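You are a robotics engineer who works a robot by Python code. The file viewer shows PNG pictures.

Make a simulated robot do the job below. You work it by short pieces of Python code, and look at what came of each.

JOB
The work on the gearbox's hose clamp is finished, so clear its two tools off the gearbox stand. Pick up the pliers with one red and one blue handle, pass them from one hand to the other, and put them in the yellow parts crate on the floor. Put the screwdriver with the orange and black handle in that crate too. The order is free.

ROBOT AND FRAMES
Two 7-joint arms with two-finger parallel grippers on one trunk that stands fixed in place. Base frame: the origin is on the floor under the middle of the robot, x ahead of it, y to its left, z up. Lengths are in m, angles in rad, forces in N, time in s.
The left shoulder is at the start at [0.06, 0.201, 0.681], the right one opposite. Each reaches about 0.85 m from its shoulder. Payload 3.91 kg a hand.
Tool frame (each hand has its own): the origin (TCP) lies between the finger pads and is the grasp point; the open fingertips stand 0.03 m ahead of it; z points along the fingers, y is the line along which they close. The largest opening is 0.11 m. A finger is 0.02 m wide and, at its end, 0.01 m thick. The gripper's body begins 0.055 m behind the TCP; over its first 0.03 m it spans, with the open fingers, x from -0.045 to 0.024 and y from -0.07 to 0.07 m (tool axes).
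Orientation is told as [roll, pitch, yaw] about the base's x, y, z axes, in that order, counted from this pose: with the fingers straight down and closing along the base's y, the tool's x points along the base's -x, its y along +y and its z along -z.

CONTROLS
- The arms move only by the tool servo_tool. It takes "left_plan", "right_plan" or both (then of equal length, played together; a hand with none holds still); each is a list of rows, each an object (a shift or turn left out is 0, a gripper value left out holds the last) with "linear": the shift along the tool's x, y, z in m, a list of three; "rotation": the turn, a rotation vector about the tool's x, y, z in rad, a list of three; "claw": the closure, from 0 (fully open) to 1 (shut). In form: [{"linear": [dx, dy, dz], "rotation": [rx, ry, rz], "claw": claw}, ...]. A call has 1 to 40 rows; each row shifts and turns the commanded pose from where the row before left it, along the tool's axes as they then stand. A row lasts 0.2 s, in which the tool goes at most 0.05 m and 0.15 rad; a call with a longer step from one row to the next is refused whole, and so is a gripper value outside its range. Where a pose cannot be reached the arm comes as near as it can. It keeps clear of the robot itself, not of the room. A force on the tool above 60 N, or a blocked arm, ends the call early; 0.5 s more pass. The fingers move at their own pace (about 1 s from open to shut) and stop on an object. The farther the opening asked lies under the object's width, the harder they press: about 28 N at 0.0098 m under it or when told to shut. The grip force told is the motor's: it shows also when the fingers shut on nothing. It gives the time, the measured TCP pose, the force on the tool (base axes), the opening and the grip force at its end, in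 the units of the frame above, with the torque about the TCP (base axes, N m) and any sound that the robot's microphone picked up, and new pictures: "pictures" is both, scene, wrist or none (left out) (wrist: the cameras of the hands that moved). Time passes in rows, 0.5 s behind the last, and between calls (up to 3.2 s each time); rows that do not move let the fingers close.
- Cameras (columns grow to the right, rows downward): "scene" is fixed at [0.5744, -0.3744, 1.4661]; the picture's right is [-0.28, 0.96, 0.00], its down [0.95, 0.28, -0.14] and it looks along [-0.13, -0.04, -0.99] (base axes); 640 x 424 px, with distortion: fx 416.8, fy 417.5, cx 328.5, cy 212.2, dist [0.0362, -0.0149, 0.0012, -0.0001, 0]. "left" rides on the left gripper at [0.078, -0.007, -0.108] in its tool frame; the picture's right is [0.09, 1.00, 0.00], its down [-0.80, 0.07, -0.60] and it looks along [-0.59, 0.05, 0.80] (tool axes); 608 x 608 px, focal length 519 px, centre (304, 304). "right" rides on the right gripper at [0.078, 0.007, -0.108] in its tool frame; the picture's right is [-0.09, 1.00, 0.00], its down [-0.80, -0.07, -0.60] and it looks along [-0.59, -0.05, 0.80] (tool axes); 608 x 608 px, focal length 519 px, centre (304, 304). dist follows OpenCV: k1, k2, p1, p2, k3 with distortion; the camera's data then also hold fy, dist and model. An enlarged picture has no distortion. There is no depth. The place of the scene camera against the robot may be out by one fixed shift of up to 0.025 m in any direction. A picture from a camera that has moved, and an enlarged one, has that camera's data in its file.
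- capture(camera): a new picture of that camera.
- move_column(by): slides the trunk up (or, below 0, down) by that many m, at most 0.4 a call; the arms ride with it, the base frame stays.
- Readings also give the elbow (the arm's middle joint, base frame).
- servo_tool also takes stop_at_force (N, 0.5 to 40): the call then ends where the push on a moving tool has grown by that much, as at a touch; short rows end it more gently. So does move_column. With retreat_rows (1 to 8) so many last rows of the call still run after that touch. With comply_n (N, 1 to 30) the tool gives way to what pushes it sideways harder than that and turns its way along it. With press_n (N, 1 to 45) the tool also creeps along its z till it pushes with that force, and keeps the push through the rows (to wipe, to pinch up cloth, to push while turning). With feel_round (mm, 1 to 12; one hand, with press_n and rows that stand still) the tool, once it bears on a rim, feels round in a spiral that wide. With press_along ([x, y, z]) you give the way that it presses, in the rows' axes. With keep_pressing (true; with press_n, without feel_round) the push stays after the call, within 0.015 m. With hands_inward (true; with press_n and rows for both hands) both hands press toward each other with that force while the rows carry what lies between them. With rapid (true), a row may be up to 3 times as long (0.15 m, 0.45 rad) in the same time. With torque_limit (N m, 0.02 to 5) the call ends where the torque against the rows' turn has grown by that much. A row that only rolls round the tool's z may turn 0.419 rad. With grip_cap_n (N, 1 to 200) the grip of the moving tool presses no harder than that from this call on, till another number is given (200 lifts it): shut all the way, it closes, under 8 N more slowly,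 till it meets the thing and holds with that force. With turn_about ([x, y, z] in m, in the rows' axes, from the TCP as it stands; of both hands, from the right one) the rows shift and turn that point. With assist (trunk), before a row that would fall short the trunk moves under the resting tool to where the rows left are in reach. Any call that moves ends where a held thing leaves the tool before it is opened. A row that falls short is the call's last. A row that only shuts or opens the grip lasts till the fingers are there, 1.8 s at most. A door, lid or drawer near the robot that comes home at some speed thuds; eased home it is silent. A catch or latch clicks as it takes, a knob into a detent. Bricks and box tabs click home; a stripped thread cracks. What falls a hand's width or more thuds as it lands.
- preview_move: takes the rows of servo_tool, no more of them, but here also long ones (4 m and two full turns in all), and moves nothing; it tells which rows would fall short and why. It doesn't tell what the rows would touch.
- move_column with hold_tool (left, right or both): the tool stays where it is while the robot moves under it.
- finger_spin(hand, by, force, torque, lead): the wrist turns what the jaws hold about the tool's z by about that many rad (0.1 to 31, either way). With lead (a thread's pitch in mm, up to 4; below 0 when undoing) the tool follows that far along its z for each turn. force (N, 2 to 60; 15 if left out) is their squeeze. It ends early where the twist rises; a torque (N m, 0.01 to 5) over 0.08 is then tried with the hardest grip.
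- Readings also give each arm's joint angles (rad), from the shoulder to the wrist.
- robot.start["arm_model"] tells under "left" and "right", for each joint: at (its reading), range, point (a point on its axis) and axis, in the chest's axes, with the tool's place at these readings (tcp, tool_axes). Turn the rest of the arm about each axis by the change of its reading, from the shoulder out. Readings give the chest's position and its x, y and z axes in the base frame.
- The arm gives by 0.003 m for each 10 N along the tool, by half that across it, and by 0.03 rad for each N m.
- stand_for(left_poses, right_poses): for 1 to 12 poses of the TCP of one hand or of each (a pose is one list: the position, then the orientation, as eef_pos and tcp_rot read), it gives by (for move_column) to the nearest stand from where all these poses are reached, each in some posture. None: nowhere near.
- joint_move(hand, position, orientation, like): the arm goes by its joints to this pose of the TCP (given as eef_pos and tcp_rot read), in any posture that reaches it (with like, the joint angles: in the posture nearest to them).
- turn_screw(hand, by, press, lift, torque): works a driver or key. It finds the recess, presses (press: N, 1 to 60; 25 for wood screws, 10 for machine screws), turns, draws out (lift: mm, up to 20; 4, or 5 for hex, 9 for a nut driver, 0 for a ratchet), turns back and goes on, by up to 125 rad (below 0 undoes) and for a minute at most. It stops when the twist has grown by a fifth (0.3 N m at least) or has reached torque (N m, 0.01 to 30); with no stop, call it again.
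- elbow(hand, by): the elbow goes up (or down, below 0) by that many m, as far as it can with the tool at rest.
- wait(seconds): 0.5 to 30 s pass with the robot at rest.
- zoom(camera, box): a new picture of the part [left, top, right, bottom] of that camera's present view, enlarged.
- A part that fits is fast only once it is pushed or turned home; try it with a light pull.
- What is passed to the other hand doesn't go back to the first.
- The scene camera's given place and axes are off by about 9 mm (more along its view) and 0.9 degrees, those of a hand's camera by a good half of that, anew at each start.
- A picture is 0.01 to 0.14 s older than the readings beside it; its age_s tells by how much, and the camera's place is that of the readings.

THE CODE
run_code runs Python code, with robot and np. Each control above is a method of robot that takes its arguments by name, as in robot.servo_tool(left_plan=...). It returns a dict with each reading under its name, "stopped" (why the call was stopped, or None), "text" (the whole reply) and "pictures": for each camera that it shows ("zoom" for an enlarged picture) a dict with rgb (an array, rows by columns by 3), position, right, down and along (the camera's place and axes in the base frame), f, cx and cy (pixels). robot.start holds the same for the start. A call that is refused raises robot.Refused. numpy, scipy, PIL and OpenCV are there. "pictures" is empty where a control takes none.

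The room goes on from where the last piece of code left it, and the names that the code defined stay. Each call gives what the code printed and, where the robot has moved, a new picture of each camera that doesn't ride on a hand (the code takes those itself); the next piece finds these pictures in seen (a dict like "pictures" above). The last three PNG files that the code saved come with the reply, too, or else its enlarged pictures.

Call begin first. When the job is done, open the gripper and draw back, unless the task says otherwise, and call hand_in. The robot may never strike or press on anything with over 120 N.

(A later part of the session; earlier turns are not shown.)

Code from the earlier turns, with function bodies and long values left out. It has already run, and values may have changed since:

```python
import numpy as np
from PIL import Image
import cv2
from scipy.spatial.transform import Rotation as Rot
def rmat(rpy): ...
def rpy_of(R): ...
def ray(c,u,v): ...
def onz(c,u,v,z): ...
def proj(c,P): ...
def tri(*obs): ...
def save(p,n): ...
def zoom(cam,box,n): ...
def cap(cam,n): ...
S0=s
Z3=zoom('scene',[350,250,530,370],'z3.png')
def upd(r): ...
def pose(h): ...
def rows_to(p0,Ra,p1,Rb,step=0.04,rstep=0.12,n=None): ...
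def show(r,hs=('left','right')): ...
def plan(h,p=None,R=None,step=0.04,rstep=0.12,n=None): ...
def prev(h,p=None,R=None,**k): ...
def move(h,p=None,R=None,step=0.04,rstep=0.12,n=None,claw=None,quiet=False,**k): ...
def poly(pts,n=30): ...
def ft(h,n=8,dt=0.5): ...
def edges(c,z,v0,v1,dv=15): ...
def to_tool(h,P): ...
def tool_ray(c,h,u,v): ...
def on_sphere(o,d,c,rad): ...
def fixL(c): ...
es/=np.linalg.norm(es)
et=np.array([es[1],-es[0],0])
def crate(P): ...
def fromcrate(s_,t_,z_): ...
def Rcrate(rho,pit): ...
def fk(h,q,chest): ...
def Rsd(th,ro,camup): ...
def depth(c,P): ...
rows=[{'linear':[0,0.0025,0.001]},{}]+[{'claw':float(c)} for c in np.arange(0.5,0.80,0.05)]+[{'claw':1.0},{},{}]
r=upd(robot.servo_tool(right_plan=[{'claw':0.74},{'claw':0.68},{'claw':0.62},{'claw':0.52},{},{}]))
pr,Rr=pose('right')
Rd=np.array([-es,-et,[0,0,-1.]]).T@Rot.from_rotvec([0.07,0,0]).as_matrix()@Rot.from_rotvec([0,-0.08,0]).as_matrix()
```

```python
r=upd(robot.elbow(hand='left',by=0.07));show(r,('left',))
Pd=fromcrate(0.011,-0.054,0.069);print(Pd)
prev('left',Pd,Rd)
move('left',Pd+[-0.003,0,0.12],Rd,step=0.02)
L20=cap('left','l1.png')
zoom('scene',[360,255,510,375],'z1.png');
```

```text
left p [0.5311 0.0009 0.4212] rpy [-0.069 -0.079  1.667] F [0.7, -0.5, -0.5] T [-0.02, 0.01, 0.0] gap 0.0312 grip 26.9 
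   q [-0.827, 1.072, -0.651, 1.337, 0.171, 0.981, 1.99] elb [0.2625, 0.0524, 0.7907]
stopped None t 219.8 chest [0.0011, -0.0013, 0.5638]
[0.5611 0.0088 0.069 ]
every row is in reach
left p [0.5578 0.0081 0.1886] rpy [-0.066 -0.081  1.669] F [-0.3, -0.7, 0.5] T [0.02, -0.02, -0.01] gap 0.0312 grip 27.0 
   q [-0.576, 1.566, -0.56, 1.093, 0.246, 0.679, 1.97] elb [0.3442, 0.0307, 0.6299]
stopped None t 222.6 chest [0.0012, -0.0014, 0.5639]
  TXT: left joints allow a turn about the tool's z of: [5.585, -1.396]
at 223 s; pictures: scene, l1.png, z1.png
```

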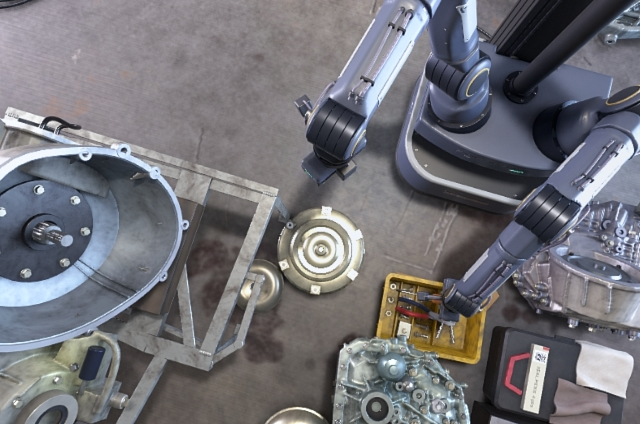

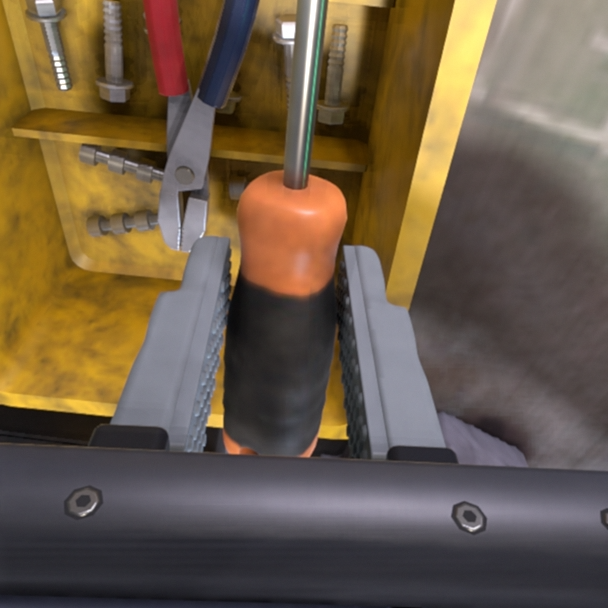

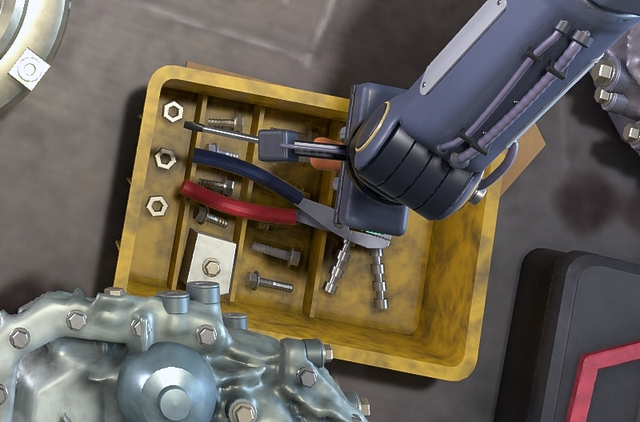

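```python
A20=fixL(L20)
print('div3',[crate(onz(A20,u,v,0.038))[:2] for u,v in [(14,132),(366,167)]])
print('pliers near edge',[crate(onz(A20,u,v,0.046))[:2] for u,v in [(258,5),(240,65),(222,107),(210,150),(208,210)]])
print('rim in',[crate(onz(A20,u,v,0.108))[:2] for u,v in [(453,5),(390,280),(100,400)]])
move('left',Pd+[0,0,0.06],Rd,step=0.012,quiet=True)
move('left',Pd+[0,0,0.02],Rd,step=0.005,stop_at_force=3)
L21=cap('left','l1.png')
zoom('scene',[360,255,510,375],'z1.png');
```

```text
div3 [array([0.0392, 0.0938]), array([ 0.0359, -0.0864])]
pliers near edge [array([-0.0326, -0.0304]), array([-0.0086, -0.0232]), array([ 0.0108, -0.015 ]), array([ 0.0327, -0.0087]), array([ 0.0668, -0.0066])]
rim in [array([-0.0514, -0.0964]), array([ 0.0521, -0.0983]), array([0.1594, 0.0441])]
left p [0.5609 0.0094 0.0905] rpy [-0.073 -0.08   1.67 ] F [0.1, -0.3, 0.0] T [0.06, 0.02, -0.02] gap 0.0312 grip 27.2 
   q [-0.464, 1.824, -0.572, 0.831, 0.251, 0.653, 2.009] elb [0.3532, 0.0338, 0.5337]
stopped None t 226.9 chest [0.0012, -0.0014, 0.5638]
  TXT: left joints allow a turn about the tool's z of: [5.585, -1.222]
at 227 s; pictures: scene, l1.png, z1.png
```

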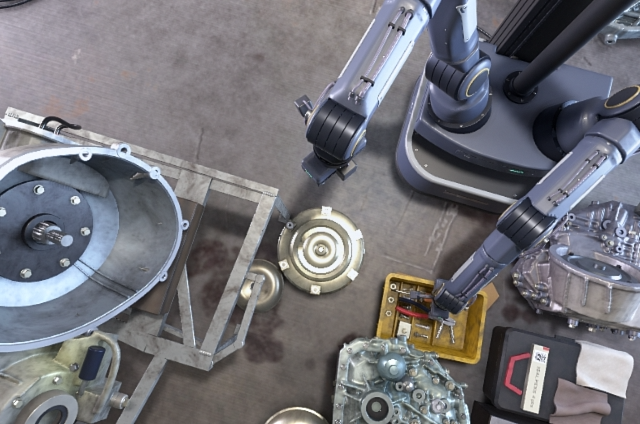

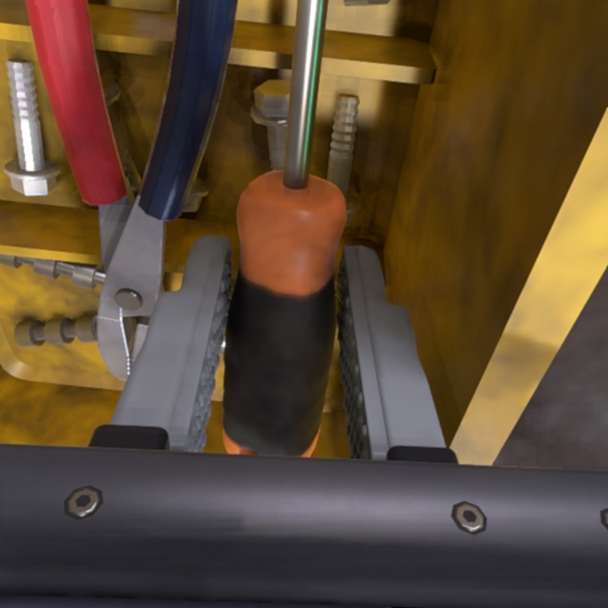

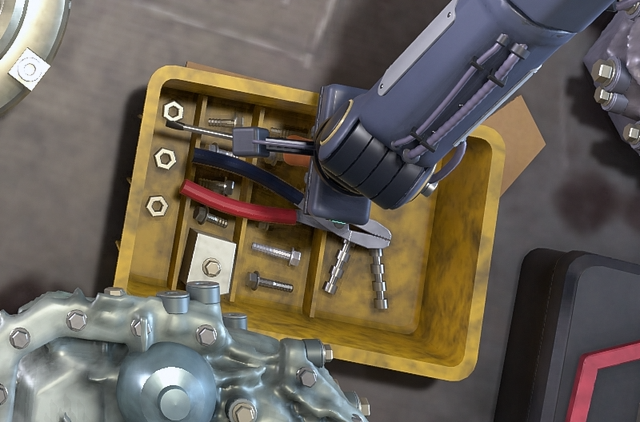

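```python
move('left',Pd+[0.001,0,-0.008],Rd,step=0.0015,stop_at_force=2.5)
L22=cap('left','l1.png')
```

```text
left p [0.5623 0.0076 0.0666] rpy [-0.073 -0.08   1.67 ] F [0.1, 0.0, 0.7] T [0.03, 0.0, 0.0] gap 0.0312 grip 26.3 
   q [-0.435, 1.894, -0.585, 0.738, 0.248, 0.67, 2.028] elb [0.3521, 0.0376, 0.5106]
stopped stopped in row 17 (left hand): the force on the tool changed by as much as was asked; the commanded pose now lies on the row's line, as far along as the tool got t 230.7 chest [0.0012, -0.0014, 0.5638]
  TXT: left joints allow a turn about the tool's z of: [5.411, -1.222] | stopped in row 17 (left hand): the force on the tool changed by as much as was asked; the commanded pose now lies on the row's line, as far along as the tool got
at 231 s; pictures: scene, l1.png
```

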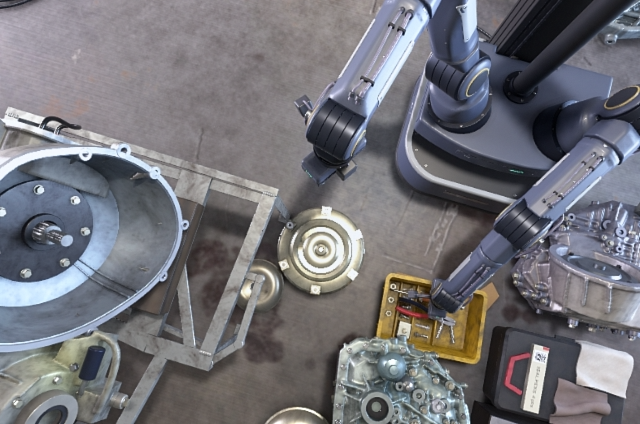

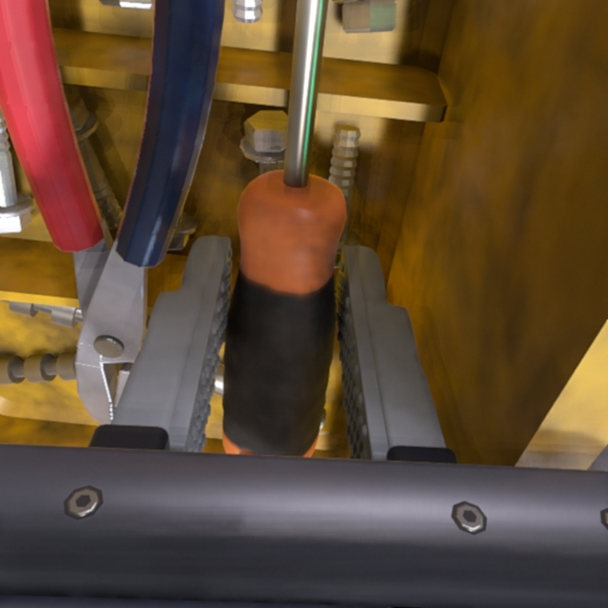

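```python
r=upd(robot.servo_tool(left_plan=[{'claw':0.76},{'claw':0.70},{'claw':0.64},{},{},{}]));show(r,('left',))
L23=cap('left','l1.png')
pl,Rl0=pose('left')
move('left',pl+[0,0,0.035],Rl0,step=0.004,stop_at_force=4,quiet=True)
move('left',pl+[-0.005,0,0.16],Rl0,step=0.02)
L24=cap('left','l2.png')
```

```text
left p [0.5618 0.0078 0.0666] rpy [-0.069 -0.082  1.669] F [-0.1, -0.6, -0.9] T [0.0, -0.01, 0.01] gap 0.0395 grip 0.4 
   q [-0.433, 1.894, -0.586, 0.735, 0.248, 0.675, 2.028] elb [0.3521, 0.0376, 0.5106]
stopped None t 232.8 chest [0.0012, -0.0014, 0.5638]
  TXT: left joints allow a turn about the tool's z of: [5.411, -1.222]
left p [0.5587 0.0082 0.227 ] rpy [-0.069 -0.082  1.669] F [-0.2, -0.6, -0.3] T [0.01, 0.01, 0.02] gap 0.0394 grip 0.0 
   q [-0.613, 1.48, -0.574, 1.154, 0.244, 0.712, 1.96] elb [0.335, 0.0318, 0.6591]
stopped None t 236.9 chest [0.0012, -0.0014, 0.5638]
  TXT: left joints allow a turn about the tool's z of: [5.585, -1.396]
at 237 s; pictures: scene, l1.png, l2.png
```

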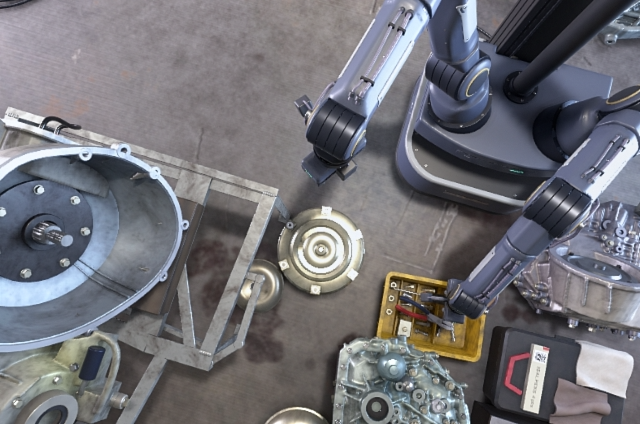

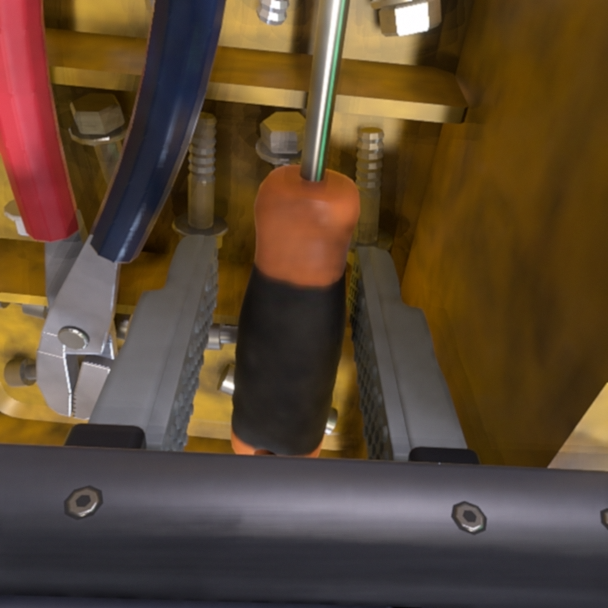

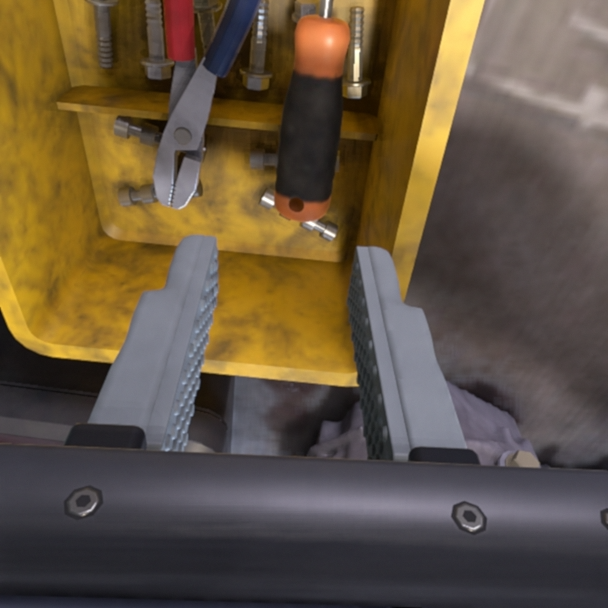

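```python
move('left',[0.50,0.05,0.45],rmat([0,0,0.8]),step=0.03,claw=0.0,quiet=True)
move('left',[0.42,0.20,0.58],rmat([0,0,0.0]),step=0.03,quiet=True)
move('right',[0.33,-0.42,0.66],rmat([0,0,0.3]),step=0.03,claw=0.0,quiet=True)
r=upd(robot.wait(seconds=3));show(r)
Ze=zoom('scene',[350,250,530,370],'z1.png')
Image.fromarray(np.vstack([Z3['rgb'],Ze['rgb']])).save('z1.png')
Se=robot.capture(camera='scene')['pictures']['scene']
df=np.abs(cv2.GaussianBlur(Se['rgb'],(3,3),0).astype(int)-cv2.GaussianBlur(S0['rgb'],(3,3),0).astype(int)).max(2)
Image.fromarray(np.clip(df*3,0,255).astype(np.uint8)).resize((1280,848)).save('d.png')
zoom('scene',[0,80,300,280],'z2.png');
```

```text
left p [0.4189 0.2    0.5812] rpy [ 0.001  0.006 -0.002] F [-0.4, -0.1, -0.4] T [0.0, -0.04, -0.02] gap 0.1099 grip 0.0 
   q [-0.496, 0.248, -0.342, 1.728, -0.276, 1.255, 0.258] elb [0.1327, 0.2762, 0.8838]
right p [ 0.3293 -0.4198  0.6603] rpy [ 0.001 -0.003  0.306] F [0.3, 0.4, -0.1] T [0.04, 0.0, 0.0] gap 0.1098 grip 0.1 
   q [0.588, -0.075, 0.206, 1.578, -0.307, 1.503, -0.688] elb [0.0403, -0.3026, 0.885]
stopped None t 246.1 chest [-0.0, -0.0006, 0.5639]
at 246 s; pictures: scene, z1.png, d.png, z2.png
```

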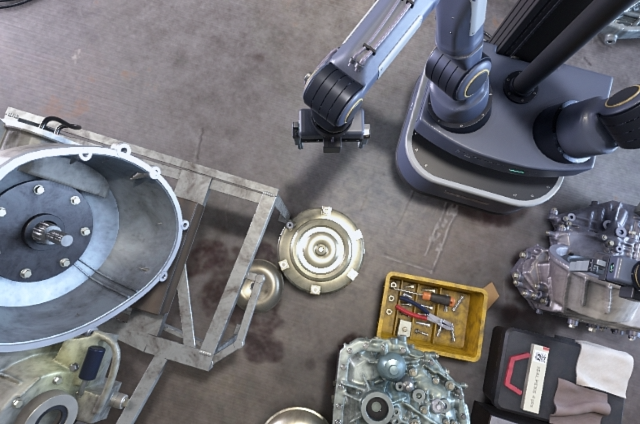

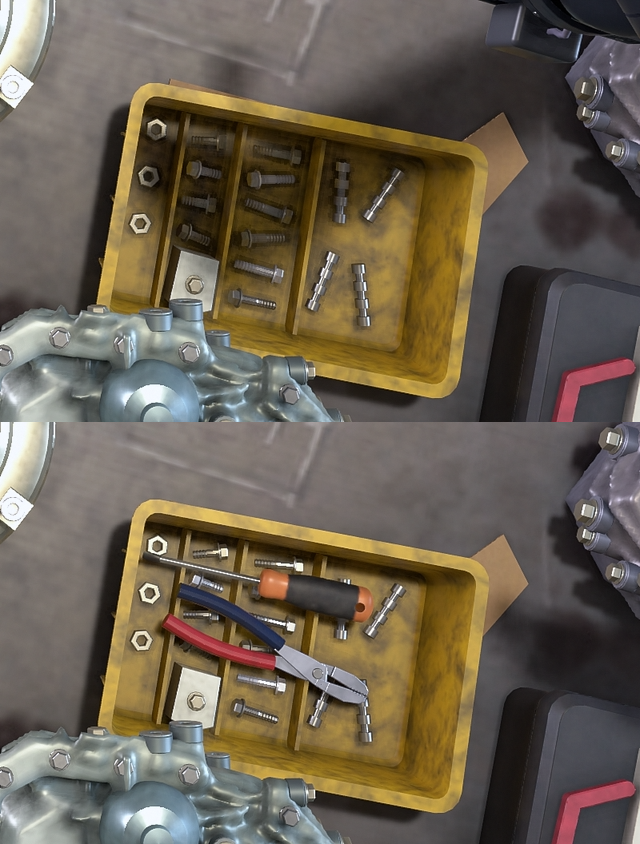

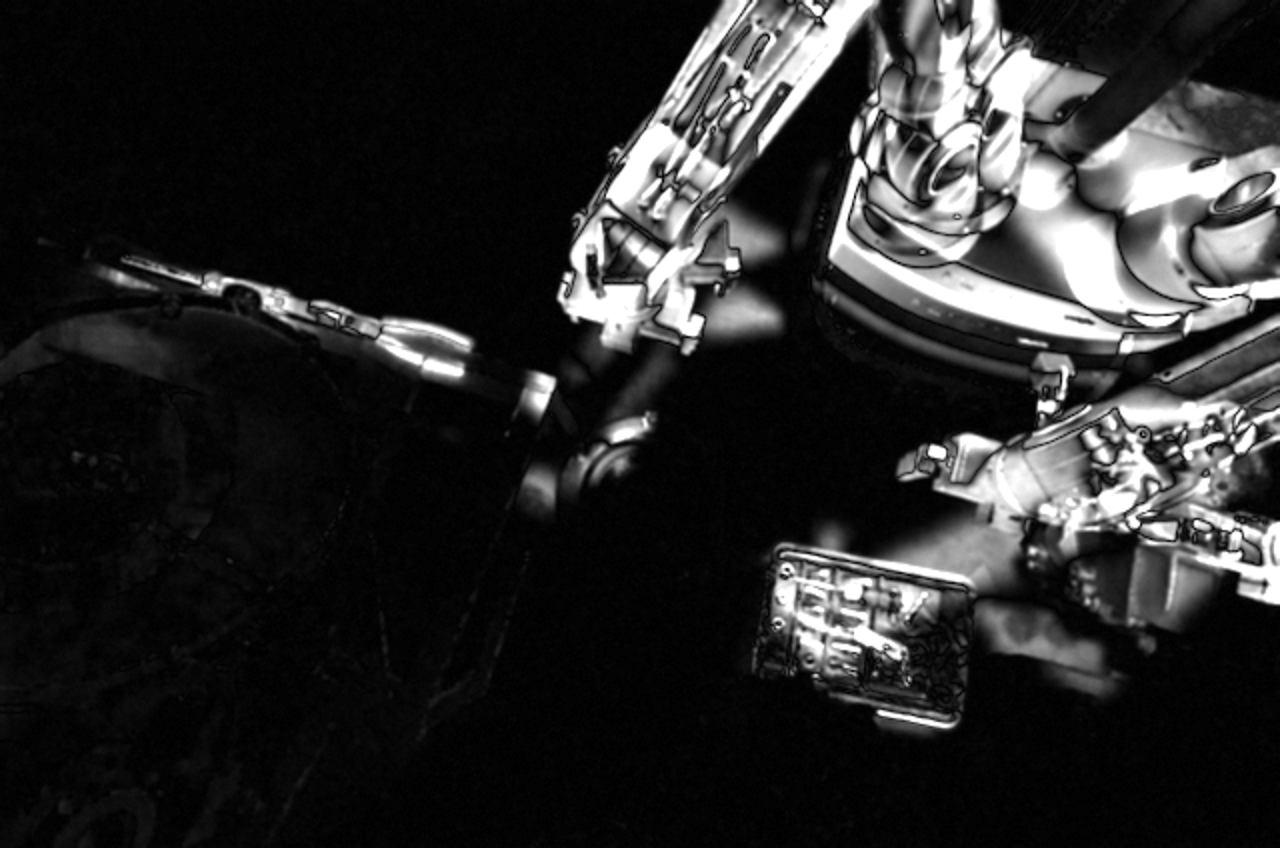

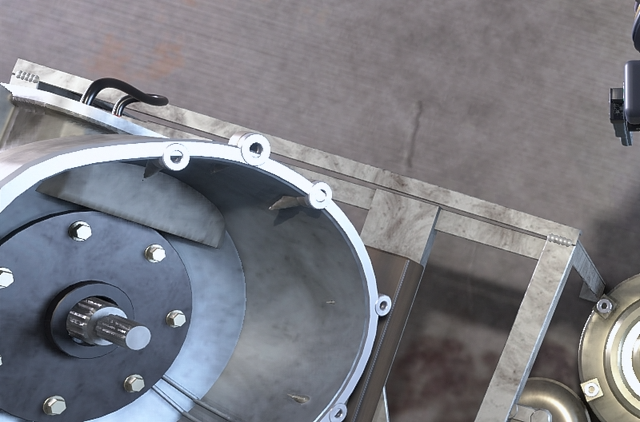

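Request:
hand_in()

```text
Handed in.
```

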